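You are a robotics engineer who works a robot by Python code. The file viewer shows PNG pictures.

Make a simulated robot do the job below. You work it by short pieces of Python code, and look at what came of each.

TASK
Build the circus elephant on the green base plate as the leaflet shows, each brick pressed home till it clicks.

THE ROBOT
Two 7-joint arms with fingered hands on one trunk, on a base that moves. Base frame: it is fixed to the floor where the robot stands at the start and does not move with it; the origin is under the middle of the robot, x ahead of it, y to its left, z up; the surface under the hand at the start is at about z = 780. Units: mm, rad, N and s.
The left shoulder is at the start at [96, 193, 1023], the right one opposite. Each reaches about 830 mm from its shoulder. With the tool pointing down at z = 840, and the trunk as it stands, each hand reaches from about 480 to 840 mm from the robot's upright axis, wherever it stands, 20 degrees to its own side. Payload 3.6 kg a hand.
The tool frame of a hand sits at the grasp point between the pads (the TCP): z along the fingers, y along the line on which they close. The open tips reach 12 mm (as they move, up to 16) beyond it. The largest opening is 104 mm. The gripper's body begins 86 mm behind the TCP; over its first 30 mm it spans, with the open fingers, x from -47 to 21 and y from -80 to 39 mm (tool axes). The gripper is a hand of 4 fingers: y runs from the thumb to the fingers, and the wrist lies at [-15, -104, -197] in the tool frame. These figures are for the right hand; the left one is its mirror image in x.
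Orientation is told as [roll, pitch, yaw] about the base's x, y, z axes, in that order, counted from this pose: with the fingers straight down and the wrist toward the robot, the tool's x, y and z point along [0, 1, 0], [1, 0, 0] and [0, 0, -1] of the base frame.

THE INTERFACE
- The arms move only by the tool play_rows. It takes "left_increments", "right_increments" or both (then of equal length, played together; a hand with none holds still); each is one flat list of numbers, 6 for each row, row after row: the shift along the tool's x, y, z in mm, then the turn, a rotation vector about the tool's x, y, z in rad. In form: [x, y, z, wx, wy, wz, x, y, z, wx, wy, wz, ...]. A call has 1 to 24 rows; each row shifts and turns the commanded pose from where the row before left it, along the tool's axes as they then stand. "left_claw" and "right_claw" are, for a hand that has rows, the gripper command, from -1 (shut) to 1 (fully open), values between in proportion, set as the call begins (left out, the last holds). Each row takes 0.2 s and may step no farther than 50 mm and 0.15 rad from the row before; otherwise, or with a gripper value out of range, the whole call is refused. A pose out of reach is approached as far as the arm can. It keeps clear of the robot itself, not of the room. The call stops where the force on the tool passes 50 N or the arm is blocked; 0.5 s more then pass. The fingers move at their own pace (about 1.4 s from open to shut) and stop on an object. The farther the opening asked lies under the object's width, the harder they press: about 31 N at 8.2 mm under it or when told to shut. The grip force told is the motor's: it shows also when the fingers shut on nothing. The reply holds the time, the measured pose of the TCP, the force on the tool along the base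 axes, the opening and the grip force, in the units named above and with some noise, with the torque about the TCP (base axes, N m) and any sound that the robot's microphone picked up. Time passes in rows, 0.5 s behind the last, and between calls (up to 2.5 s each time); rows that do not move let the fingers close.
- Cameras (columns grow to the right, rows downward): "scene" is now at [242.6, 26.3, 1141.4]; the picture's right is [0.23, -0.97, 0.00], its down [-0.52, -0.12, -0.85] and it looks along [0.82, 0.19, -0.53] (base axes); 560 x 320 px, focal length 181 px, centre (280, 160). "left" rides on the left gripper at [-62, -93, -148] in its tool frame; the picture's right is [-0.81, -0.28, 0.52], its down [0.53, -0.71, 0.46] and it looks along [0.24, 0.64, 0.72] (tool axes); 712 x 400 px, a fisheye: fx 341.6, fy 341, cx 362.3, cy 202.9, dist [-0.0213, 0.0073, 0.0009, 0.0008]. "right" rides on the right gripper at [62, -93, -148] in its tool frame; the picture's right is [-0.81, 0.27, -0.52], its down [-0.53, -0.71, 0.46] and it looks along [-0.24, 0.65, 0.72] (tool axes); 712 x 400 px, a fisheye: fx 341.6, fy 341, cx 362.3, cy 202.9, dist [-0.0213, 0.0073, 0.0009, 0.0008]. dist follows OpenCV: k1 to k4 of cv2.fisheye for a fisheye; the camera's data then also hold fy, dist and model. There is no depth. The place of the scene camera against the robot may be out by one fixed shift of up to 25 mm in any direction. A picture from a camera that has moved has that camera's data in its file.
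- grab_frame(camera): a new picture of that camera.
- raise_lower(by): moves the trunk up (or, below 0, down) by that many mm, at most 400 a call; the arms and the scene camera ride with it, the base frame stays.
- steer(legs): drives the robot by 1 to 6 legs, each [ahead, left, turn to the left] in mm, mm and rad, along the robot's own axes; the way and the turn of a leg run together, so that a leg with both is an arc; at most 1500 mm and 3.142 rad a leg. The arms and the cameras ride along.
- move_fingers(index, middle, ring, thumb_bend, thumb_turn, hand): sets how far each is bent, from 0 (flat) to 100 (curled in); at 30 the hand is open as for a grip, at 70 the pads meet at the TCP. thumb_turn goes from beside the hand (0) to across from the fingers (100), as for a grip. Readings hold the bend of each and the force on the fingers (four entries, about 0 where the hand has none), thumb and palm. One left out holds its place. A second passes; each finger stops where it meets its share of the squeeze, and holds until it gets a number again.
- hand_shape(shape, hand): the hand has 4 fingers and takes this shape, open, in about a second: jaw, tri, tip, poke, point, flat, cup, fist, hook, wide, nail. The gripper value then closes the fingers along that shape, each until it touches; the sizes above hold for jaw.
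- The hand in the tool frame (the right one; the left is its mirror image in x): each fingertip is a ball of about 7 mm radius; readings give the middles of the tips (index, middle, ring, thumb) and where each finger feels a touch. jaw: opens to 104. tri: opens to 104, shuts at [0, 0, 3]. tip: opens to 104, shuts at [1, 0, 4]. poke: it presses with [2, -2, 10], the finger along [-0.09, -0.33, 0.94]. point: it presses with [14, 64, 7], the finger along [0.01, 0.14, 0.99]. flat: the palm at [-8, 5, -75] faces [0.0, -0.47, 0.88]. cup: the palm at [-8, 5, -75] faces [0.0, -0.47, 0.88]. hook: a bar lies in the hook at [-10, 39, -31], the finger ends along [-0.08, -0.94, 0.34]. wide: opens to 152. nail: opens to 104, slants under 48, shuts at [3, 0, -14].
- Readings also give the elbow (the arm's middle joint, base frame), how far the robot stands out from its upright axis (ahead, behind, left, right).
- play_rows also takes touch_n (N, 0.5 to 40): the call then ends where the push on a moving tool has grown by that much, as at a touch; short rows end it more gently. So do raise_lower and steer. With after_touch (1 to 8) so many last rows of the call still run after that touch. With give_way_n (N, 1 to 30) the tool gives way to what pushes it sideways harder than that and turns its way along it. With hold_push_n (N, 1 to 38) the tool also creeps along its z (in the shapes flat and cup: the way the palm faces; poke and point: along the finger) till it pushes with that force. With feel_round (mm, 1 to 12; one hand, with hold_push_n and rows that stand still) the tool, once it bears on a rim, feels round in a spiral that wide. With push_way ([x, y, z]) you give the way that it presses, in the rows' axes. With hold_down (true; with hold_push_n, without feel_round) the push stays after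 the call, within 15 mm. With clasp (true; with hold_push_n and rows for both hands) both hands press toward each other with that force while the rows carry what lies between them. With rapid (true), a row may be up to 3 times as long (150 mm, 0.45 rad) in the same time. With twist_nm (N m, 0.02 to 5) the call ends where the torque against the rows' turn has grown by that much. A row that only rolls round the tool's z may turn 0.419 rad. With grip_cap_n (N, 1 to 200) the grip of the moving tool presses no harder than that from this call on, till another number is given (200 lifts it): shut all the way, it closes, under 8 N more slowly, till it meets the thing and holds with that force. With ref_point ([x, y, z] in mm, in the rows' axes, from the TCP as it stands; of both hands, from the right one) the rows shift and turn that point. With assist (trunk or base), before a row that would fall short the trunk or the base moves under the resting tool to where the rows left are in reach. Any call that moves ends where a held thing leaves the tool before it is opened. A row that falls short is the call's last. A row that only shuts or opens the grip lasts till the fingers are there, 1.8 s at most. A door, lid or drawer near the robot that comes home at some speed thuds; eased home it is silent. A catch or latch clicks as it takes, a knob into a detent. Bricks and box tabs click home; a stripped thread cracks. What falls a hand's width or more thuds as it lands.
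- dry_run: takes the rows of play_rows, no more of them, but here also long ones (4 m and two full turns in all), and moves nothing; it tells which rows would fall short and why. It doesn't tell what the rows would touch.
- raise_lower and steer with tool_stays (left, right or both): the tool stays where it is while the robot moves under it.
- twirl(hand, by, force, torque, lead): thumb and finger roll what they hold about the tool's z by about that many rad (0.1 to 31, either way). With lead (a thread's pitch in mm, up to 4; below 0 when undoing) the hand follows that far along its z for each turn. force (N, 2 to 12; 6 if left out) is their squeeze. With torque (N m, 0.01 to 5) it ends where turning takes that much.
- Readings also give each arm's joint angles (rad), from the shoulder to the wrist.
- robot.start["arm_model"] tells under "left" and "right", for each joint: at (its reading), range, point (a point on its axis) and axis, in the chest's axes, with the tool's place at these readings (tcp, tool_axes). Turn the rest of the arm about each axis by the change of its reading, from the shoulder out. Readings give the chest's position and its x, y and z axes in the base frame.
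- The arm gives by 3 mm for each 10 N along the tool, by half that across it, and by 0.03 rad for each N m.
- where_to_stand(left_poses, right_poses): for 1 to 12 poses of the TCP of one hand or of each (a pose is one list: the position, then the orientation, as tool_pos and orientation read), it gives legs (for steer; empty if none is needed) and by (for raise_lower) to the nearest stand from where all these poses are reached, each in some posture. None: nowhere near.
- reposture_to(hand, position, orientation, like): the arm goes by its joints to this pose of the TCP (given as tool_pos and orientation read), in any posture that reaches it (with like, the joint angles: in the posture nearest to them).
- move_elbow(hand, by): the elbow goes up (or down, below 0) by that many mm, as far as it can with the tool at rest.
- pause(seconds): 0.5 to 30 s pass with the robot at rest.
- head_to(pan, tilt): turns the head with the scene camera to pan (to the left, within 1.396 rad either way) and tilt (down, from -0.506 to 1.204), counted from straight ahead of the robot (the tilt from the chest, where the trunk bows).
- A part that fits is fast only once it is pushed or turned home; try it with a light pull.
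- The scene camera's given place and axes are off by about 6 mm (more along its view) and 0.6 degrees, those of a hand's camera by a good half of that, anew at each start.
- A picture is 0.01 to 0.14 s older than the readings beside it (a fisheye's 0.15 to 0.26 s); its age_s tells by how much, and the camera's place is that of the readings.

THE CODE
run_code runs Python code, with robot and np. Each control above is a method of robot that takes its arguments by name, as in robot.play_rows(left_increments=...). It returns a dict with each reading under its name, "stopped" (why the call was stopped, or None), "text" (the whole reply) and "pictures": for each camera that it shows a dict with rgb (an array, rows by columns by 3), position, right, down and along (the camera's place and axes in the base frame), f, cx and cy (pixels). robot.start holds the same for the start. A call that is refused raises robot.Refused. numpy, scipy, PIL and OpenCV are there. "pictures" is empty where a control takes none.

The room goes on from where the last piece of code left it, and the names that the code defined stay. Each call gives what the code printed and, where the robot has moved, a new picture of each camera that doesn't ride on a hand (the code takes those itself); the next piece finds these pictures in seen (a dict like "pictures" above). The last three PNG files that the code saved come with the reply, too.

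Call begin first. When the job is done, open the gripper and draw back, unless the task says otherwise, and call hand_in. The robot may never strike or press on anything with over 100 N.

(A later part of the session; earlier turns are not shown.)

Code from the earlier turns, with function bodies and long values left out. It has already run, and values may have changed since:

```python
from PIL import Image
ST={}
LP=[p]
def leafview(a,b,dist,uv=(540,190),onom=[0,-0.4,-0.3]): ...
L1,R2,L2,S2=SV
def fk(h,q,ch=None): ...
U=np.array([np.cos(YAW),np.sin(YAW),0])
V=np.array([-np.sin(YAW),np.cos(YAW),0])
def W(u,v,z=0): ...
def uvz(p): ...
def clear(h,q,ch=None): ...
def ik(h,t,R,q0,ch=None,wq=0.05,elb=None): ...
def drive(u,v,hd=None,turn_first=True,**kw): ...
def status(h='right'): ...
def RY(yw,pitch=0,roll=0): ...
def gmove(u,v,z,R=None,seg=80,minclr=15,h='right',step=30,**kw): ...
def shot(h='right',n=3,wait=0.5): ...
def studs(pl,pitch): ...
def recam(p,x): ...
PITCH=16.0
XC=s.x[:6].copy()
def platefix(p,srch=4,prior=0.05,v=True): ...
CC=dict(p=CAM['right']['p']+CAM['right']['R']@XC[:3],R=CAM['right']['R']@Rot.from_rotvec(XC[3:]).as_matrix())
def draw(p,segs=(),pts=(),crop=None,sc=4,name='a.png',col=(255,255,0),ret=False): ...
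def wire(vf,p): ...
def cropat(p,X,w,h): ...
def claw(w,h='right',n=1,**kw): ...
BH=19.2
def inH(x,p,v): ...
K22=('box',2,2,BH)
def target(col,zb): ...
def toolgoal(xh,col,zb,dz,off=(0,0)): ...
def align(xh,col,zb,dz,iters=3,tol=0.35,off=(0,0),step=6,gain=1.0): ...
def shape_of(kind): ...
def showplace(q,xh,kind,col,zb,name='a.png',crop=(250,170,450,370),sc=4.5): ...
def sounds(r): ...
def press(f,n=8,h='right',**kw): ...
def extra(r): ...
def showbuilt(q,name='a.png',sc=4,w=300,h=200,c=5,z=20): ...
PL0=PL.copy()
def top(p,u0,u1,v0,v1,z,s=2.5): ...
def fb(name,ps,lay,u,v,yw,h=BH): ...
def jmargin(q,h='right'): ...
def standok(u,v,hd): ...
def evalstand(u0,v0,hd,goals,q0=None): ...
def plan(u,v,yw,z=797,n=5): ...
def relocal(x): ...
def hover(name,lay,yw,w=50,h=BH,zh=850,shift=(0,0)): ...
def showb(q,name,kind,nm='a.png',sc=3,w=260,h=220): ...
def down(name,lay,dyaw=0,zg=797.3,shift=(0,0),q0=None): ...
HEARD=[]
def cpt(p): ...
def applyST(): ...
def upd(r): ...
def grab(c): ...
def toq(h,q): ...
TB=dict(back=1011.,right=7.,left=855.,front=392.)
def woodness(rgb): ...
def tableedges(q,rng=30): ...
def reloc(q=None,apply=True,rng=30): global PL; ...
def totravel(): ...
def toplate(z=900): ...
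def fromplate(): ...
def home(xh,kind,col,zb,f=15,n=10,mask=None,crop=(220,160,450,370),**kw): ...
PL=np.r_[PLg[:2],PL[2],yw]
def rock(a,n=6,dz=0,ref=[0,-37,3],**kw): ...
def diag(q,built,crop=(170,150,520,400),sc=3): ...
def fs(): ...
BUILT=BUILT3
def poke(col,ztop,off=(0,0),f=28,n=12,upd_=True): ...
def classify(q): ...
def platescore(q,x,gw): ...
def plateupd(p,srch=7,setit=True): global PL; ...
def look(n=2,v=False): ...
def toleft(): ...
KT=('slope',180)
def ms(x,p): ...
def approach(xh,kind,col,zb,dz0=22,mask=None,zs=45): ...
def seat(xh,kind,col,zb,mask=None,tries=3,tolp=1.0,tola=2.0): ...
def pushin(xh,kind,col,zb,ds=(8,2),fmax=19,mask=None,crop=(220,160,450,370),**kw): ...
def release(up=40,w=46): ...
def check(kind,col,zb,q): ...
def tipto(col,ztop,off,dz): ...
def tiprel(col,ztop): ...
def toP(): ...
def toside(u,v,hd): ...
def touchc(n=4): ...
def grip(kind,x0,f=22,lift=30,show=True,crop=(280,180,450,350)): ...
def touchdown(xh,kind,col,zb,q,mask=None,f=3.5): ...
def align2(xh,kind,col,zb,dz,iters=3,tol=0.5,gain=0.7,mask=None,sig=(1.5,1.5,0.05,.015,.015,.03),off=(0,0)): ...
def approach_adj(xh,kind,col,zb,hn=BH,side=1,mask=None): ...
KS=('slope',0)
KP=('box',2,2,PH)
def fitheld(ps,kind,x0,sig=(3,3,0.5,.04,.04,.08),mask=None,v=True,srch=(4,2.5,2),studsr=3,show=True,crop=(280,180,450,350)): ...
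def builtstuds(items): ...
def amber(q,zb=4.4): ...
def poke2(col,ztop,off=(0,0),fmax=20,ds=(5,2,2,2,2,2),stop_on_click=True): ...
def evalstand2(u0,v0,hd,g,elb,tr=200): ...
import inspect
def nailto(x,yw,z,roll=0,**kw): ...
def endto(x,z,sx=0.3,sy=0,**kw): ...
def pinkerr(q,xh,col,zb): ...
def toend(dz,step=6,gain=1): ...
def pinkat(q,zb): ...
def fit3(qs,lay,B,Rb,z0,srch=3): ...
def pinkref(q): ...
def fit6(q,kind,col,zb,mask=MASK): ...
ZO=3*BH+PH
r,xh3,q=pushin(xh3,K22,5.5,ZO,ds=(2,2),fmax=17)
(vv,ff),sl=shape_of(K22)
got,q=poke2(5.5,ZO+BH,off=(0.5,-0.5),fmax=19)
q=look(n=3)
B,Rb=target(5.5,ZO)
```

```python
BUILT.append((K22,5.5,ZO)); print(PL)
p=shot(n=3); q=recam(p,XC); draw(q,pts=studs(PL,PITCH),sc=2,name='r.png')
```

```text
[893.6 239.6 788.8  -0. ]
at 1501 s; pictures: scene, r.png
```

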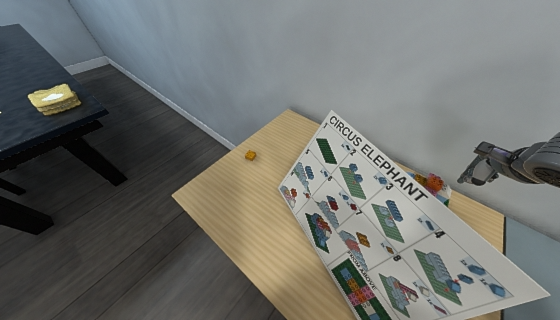

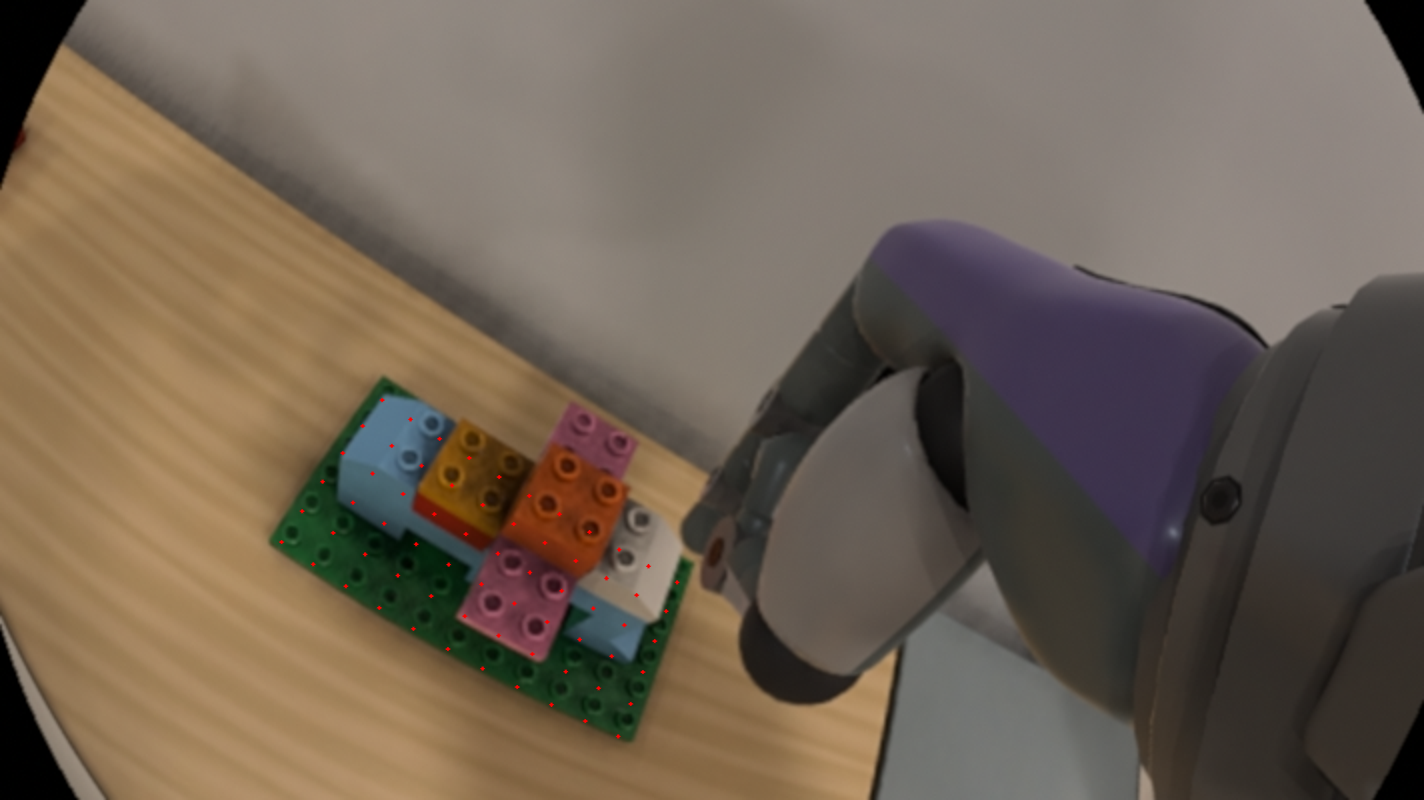

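```python
PL=PL+[7,0,0,0]
q=look(n=3,v=True); ref=pinkref(q); check(K22,5.5,ZO,q); check(KT,7.5,3*BH,q); check(KP,3.5,3*BH,q); check(KS,1.5,2*BH,q); print(PL,np.degrees(PL[3]))
print(reloc(apply=False)); print(PL0, TB)
print(HEARD)
showbuilt(q,c=5,z=50,w=300,h=240,sc=4)
# low side views
qn=np.array(ST['right_joint angles'])
def viewR(campos,tgt,h='right',up=None):
    out=[]
    for yw in range(-90,91,15):
        for pi in range(-70,21,10):
            for ro in (-30,-15,0,15,30):
                R=RY(yw,pi,ro); t=campos-R@CC['p']; d=(R@CC['R']).T@(tgt-campos); ang=np.degrees(np.arccos(d[2]/np.linalg.norm(d)))
                px=341*np.arctan2(np.hypot(d[0],d[1]),d[2])/max(np.hypot(d[0],d[1]),1e-6)*d[:2]+[362,203]
                if 120<px[0]<340 and 70<px[1]<330: out.append((yw,pi,ro,t,px))
    return out
```

```text
platefix n 21 rms 0.17 dx [ 0.8 -0.   0.5] [-0.0007, -0.003, 0.0007]
pinkref [-0.1 -0.5] 6
check 5.5 63.99999999999999 du,dv [ 0.  -0.5] yaw -0.1
check 7.5 57.599999999999994 du,dv [ 0.2 -0.6] yaw 0.2
check 3.5 57.599999999999994 du,dv [ 0.2 -0.3] yaw 0.2
check 1.5 38.4 du,dv [ 0.2 -0.2] yaw 0.1
[901.1 238.8 788.8   0. ] 0.06717657963066694
reloc {'back': 32, 'right': 0, 'left': 0, 'front': 0} [ 2.5 -0. ] 0.3 med 0.16
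[ 2.5 -0.   0. ]
[916.9 248.8 788.8  -0. ] {'back': 1008.0, 'right': 7.0, 'left': 857.0, 'front': 392.0}
[(219.5, 'click'), (347.4, 'click, pop, pop, pop'), (359.2, 'pop'), (396.5, 'click'), (410.3, 'click, click'), (555.6, 'click'), (636.2, 'click'), (742.5, 'click'), (841.4, 'click'), (942.4, 'click'), (1076.6, 'click'), (1286.5, 'click'), (1374.9, 'click'), (1496.2, 'click')]
at 1502 s; pictures: scene, a.png
```

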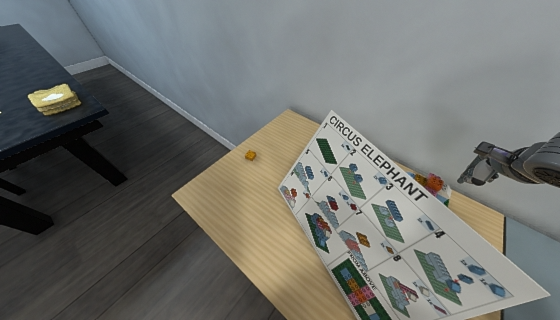

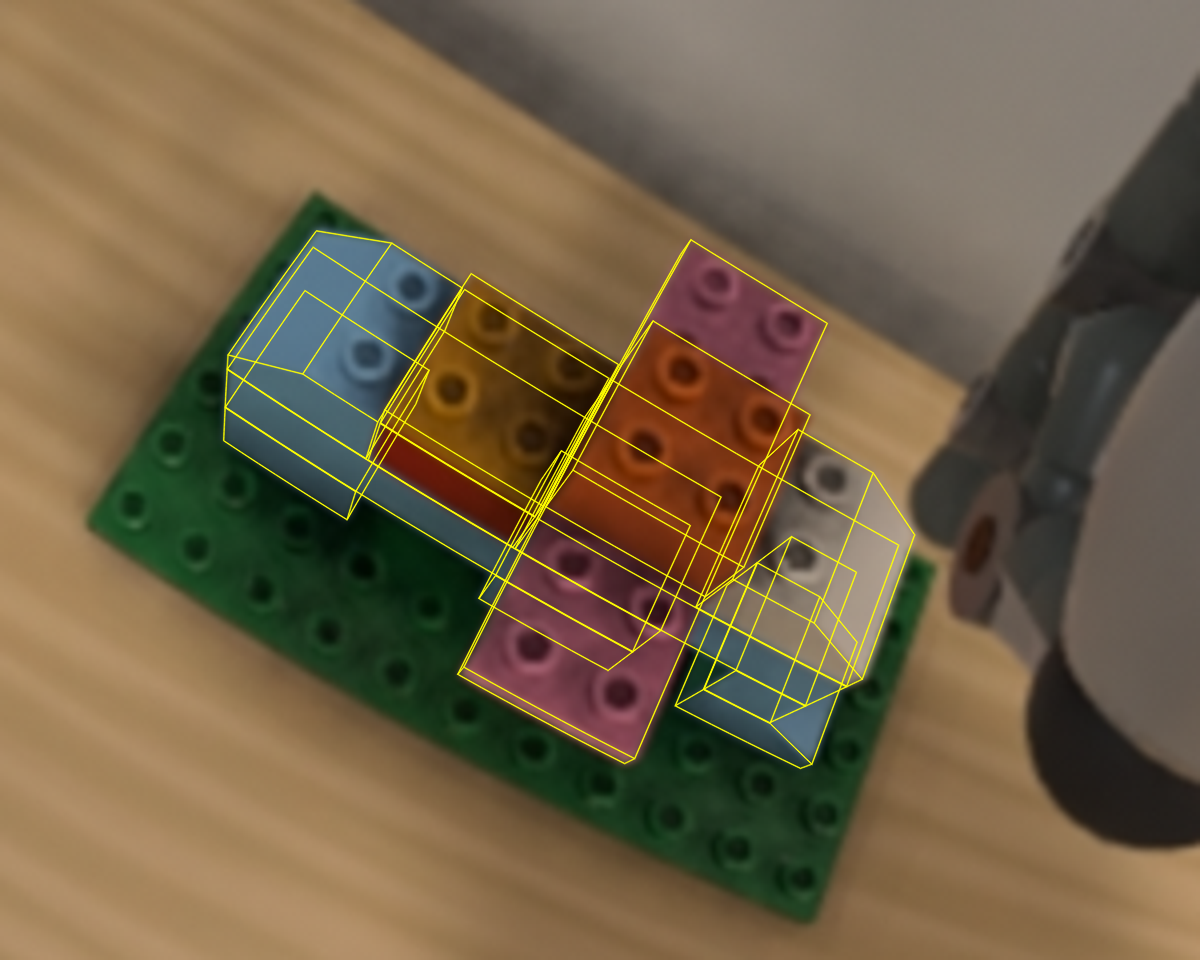

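```python
tgt=W(PL[0],PL[1],820); rng=np.random.default_rng(1); cands=[]
for k in range(6000):
    cam=W(rng.uniform(700,800),rng.uniform(90,300),rng.uniform(850,930))
    yw,pi_,ro_=rng.uniform(-50,30),rng.uniform(-45,10),rng.uniform(-45,10)
    R=RY(yw,pi_,ro_); t=cam-R@CC['p']; d=(R@CC['R']).T@(tgt-cam)
    px=341*np.arctan2(np.hypot(d[0],d[1]),d[2])/np.hypot(d[0],d[1])*d[:2]+[362,203]
    if not(130<px[0]<290 and 90<px[1]<300): continue
    hp=np.array([t+R@np.array([a,b_,c_]) for a in(-47,24) for b_ in(-70,45) for c_ in(12,-130)]); hu=np.array([uvz(x) for x in hp])
    if hu[:,2].min()<810 or hu[:,0].max()>970: continue
    dense=np.array([uvz(t+R@np.array([a,b_,c_])) for a in(-47,-10,24) for b_ in(-70,-10,45) for c_ in(12,-40,-90,-130)])
    dd=np.maximum(np.maximum([850,148,780]-dense,dense-[952,330,880]),0)
    if np.linalg.norm(dd,axis=1).min()<25: continue
    v_=cam-tgt; cands.append((np.degrees(np.arctan2(v_[2],np.hypot(v_[0],v_[1]))),yw,pi_,ro_,t,cam))
cands.sort(key=lambda c:c[0]); print(len(cands)); good=[]
qn=np.array(ST['right_joint angles'])
for c in cands[:150]:
    qp,e=ik('right',c[4],RY(*c[1:4]),qn); cl=clear('right',qp).min()
    if e<1 and cl>55 and jmargin(qp)>0.15:
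        good.append(c); print(round(c[0]),np.round(c[1:4]),uvz(c[4]).round(),uvz(c[5]).round(),round(cl),np.round(qp,2).tolist(),uvz(fk('right',qp)[2][3]).round(),uvz(fk('right',qp)[2][5]).round())
    if len(good)>7: break
```

```text
0
at 1502 s; pictures: none, as the robot has not moved
```

```python
cands=[]; cnt=[0,0,0]
G=np.array([[a,b_,c_] for a in(-47,-10,24) for b_ in(-70,-10,45) for c_ in(12,-40,-90,-130)])
M=np.array([U,V,[0,0,1]])
for k in range(40000):
    cam=W(rng.uniform(680,820),rng.uniform(40,300),rng.uniform(850,960))
    yw,pi_,ro_=rng.uniform(-50,50),rng.uniform(-60,10),rng.uniform(-45,30)
    R=RY(yw,pi_,ro_); t=cam-R@CC['p']; d=(R@CC['R']).T@(tgt-cam)
    px=341*np.arctan2(np.hypot(d[0],d[1]),d[2])/np.hypot(d[0],d[1])*d[:2]+[362,203]
    if not(120<px[0]<300 and 80<px[1]<320): continue
    cnt[0]+=1
    hu=(t+G@R.T)@M.T
    if hu[:,2].min()<805 or hu[:,0].max()>975: continue
    cnt[1]+=1
    dd=np.maximum(np.maximum([850,148,780]-hu,hu-[952,330,880]),0)
    if np.linalg.norm(dd,axis=1).min()<25: continue
    v_=cam-tgt; cands.append((np.degrees(np.arctan2(v_[2],np.hypot(v_[0],v_[1]))),yw,pi_,ro_,t,cam))
cands.sort(key=lambda c:c[0]); print(cnt,len(cands)); good=[]
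for c in cands[:400]:
    qp,e=ik('right',c[4],RY(*c[1:4]),qn); cl=clear('right',qp).min()
    if e<1 and cl>55 and jmargin(qp)>0.15:
        good.append(c); print(round(c[0]),np.round(c[1:4]),uvz(c[4]).round(),uvz(c[5]).round(),round(cl),np.round(qp,2).tolist(),uvz(fk('right',qp)[2][3]).round(),uvz(fk('right',qp)[2][5]).round())
    if len(good)>7: break
```

```text
[6264, 1660, 0] 194
at 1502 s; pictures: none, as the robot has not moved
```

```python
ok=gmove(870,90,925,RY(5),minclr=45)
ok=ok and gmove(835,75,880,RY(5),minclr=45,seg=40)
ok=ok and gmove(825,80,815,RY(5),minclr=45,seg=30)
p=shot(n=5); q=recam(p,XC)
try: q=platefix(p)
except Exception as e: print('nofix')
B=target(5,40)[0]; cr=cropat(q,B,260,220)
im=draw(q,crop=cr,sc=5,ret=True); im=(255*(im/255.)**0.7).astype(np.uint8); Image.fromarray(im).save('b.png')
showbuilt(q,c=5,z=40,w=260,h=220,sc=5)
```

```text
uvz [870.5  88.6 924.8] ori [0.004, -0.004, 0.089] F [-0.6 -0.1 -0.5] w 0.0 g 0.1 clr 132 13 cam 91 elb [ 560.  -91. 1248.] q [1.57, 1.89, -1.61, 1.94, -2.23, 0.69, -2.08] 
uvz [837.9  74.4 881.7] ori [0.008, 0.004, 0.086] F [-0.6 -0.9 -1.8] w 0.0 g 0.0 clr 99 13 cam 91 elb [ 547.  -97. 1246.] q [1.56, 1.92, -1.78, 1.99, -2.47, 0.58, -1.86] 
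uvz [826.   79.7 816.5] ori [0.001, -0.002, 0.087] F [ 0.1 -0.4 -0.4] w 0.0 g 0.1 clr 74 13 cam 91 elb [ 574.  -84. 1221.] q [1.68, 1.8, -2.08, 1.92, -2.82, 0.55, -1.52] 
platefix n 24 rms 0.16 dx [-1.6  1.1 -0.1] [0.0026, 0.0001, 0.001]
at 1508 s; pictures: scene, b.png, a.png
```

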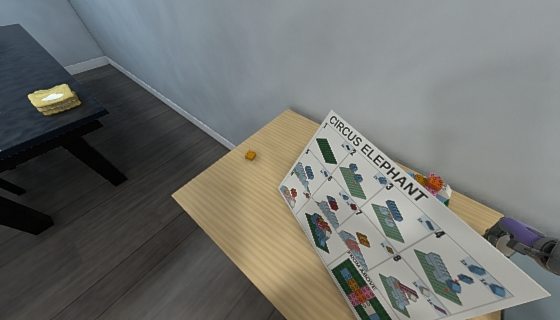

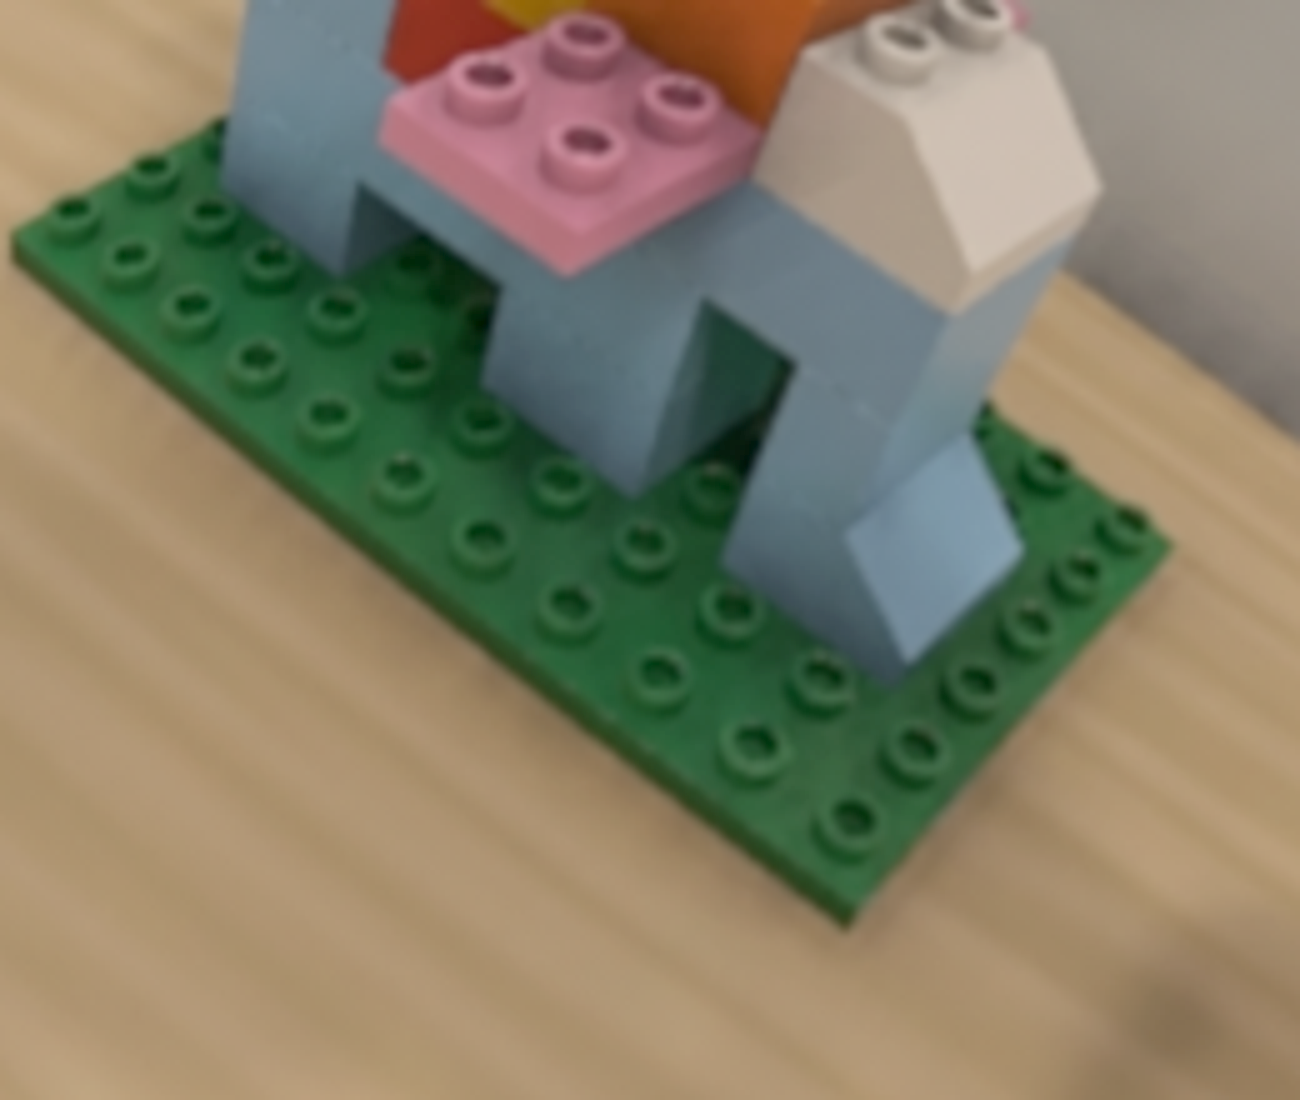

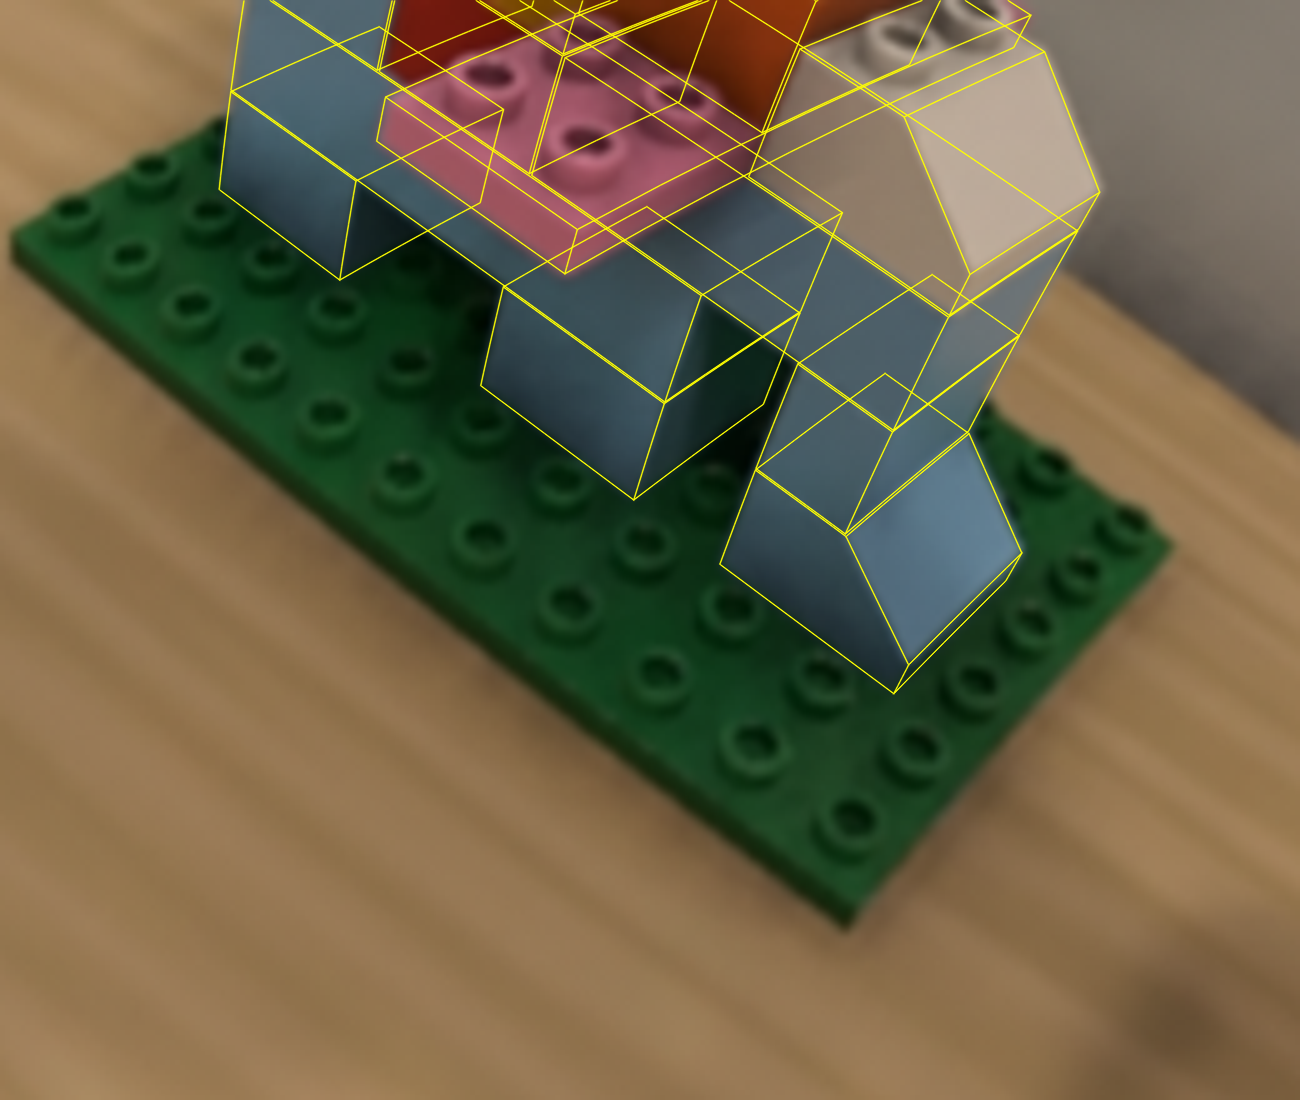

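```python
ok=gmove(835,78,880,RY(5),minclr=40,seg=35)
ok=ok and gmove(870,100,950,RY(3),minclr=40)
r=upd(robot.hand_shape(shape='jaw',hand='right')); claw(104,n=3)
ok=ok and gmove(875,190,985,RY(0),minclr=40)
qf=recam(shot(n=3),XC); draw(qf,crop=cropat(qf,target(5,40)[0],260,220),sc=4,name='a.png')
print(ok and fromplate())
drive(150,300)
upd(robot.head_to(pan=-0.35,tilt=0.75))
ps=[grab('scene') for i in range(6)]; im=np.mean([p['rgb'].astype(float) for p in ps],0).astype(np.uint8)
Image.fromarray(im).resize((1680,960),Image.BICUBIC).save('s.png')
import glob; print(glob.glob('*.png')); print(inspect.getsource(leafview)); print(type(L1),type(L2),type(LP))
```

```text
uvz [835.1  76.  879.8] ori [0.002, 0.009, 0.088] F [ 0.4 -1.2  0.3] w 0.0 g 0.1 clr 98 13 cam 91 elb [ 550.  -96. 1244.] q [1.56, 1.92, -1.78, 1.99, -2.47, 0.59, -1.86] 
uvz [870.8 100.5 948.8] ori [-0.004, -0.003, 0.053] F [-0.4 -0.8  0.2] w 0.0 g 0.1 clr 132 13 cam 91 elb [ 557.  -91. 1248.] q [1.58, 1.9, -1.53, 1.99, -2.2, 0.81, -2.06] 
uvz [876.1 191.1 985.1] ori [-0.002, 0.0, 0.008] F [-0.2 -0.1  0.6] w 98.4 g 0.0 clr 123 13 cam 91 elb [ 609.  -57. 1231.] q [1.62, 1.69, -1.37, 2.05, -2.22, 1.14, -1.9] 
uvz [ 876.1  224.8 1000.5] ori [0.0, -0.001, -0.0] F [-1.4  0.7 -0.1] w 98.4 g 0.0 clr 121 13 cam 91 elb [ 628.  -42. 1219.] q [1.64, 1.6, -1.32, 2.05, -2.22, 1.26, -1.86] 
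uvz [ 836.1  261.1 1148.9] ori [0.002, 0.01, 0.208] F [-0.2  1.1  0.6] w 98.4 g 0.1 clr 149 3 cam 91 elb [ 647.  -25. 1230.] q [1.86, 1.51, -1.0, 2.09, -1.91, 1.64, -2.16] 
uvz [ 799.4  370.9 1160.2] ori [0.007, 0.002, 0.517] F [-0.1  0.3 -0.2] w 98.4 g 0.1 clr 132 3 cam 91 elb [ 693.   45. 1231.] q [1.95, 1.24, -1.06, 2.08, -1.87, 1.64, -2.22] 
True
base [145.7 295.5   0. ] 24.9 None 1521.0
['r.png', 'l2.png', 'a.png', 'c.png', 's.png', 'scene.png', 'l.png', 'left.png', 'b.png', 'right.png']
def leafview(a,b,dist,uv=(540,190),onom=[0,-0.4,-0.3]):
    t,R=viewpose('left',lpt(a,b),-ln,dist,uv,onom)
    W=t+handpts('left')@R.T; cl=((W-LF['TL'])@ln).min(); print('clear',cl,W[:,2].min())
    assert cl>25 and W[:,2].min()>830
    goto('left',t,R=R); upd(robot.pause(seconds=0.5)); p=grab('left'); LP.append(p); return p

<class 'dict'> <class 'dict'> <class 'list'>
at 1522 s; pictures: scene, a.png, s.png
```

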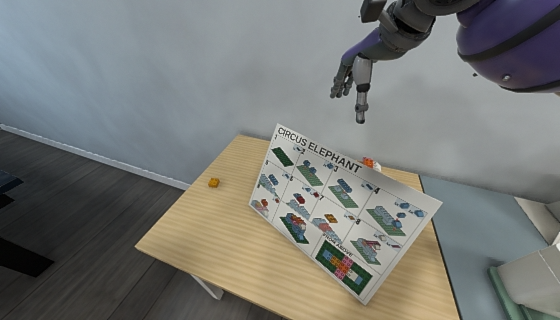

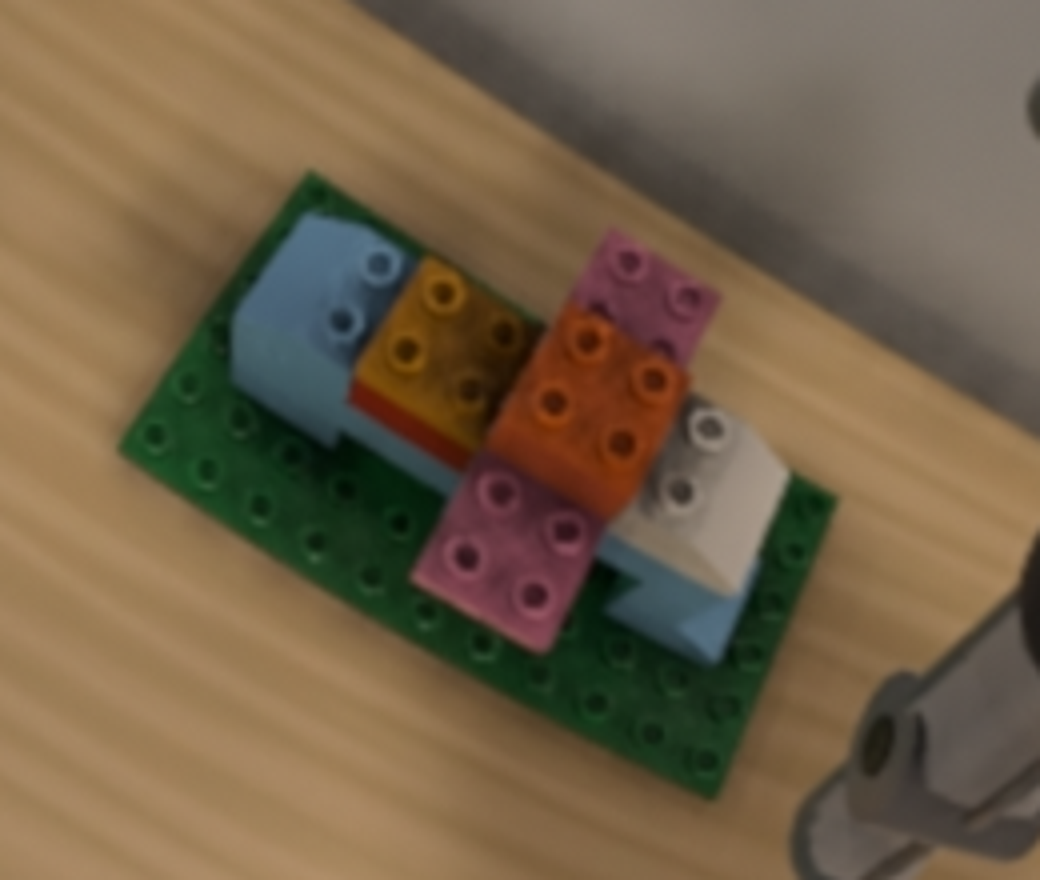

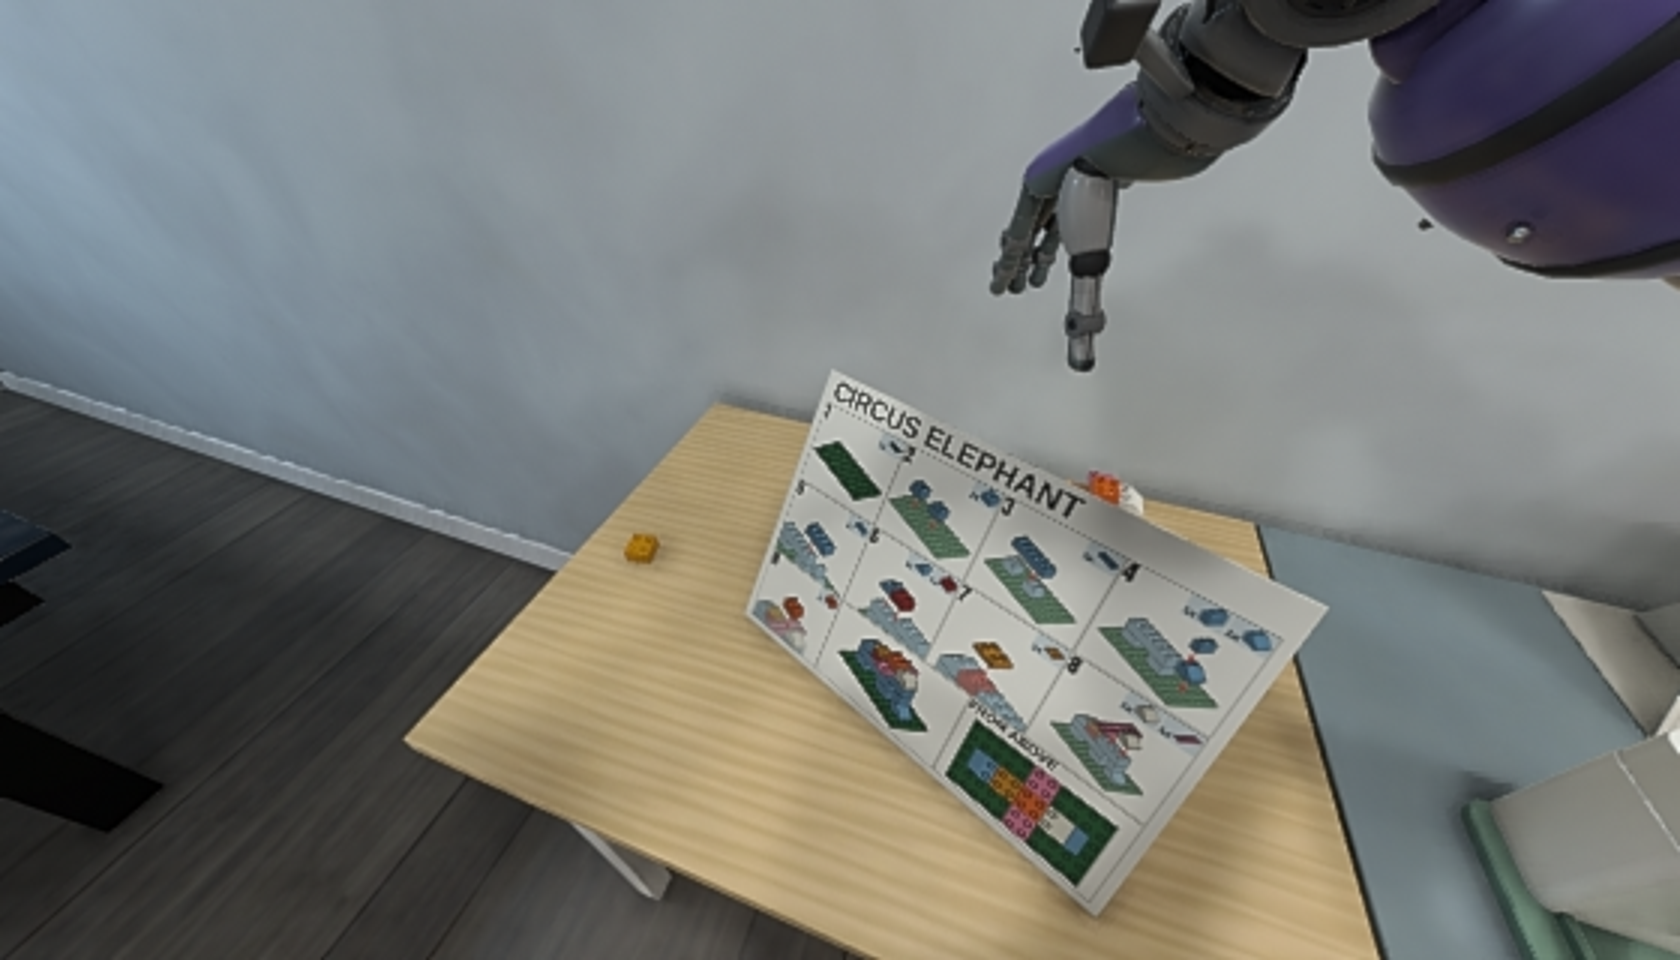

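```python
drive(20,300); status()
print(len(LP))
ims=[p['rgb'] for p in LP[-6:]]
while len(ims)%2: ims.append(np.zeros_like(ims[0]))
Image.fromarray(np.vstack([np.hstack(ims[i:i+2]) for i in range(0,len(ims),2)])).save('l.png')
print(HEARD[-3:], ST['right_width'], ST['left_width'])
```

```text
base [ 23.9 304.9   0. ] 24.9 None 1524.0
uvz [ 577.6  376.8 1160.8] ori [0.01, -0.001, 0.521] F [ 0.1  0.2 -0.5] w 98.4 g 0.0 clr 131 16 cam 91 elb [ 470.   54. 1235.] q [1.95, 1.25, -1.06, 2.08, -1.87, 1.63, -2.22] 
5
[(1286.5, 'click'), (1374.9, 'click'), (1496.2, 'click')] 98.4 103.8
at 1524 s; pictures: scene, l.png
```

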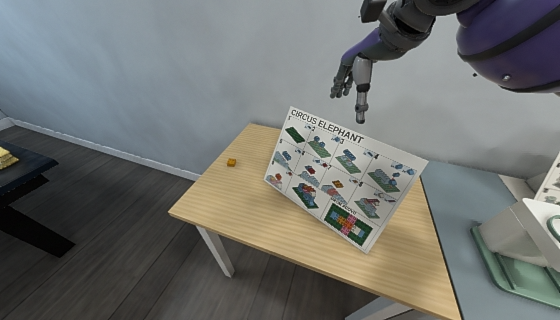

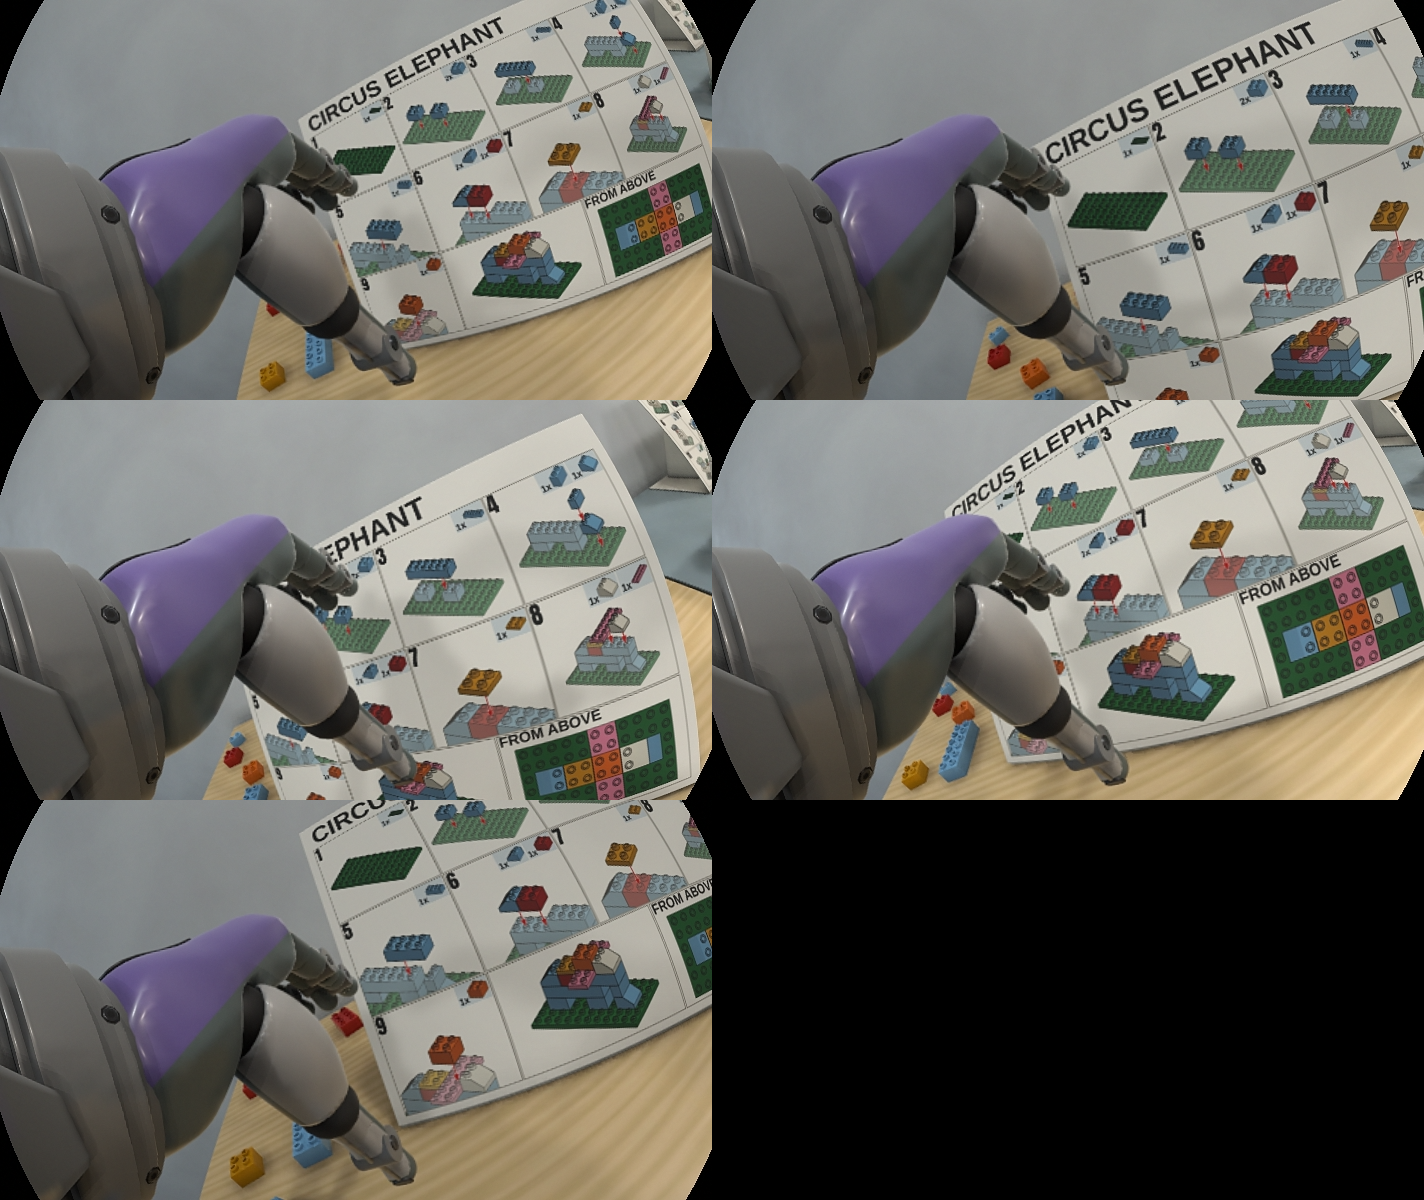

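Request:
hand_in()

```text
Handed in.
```

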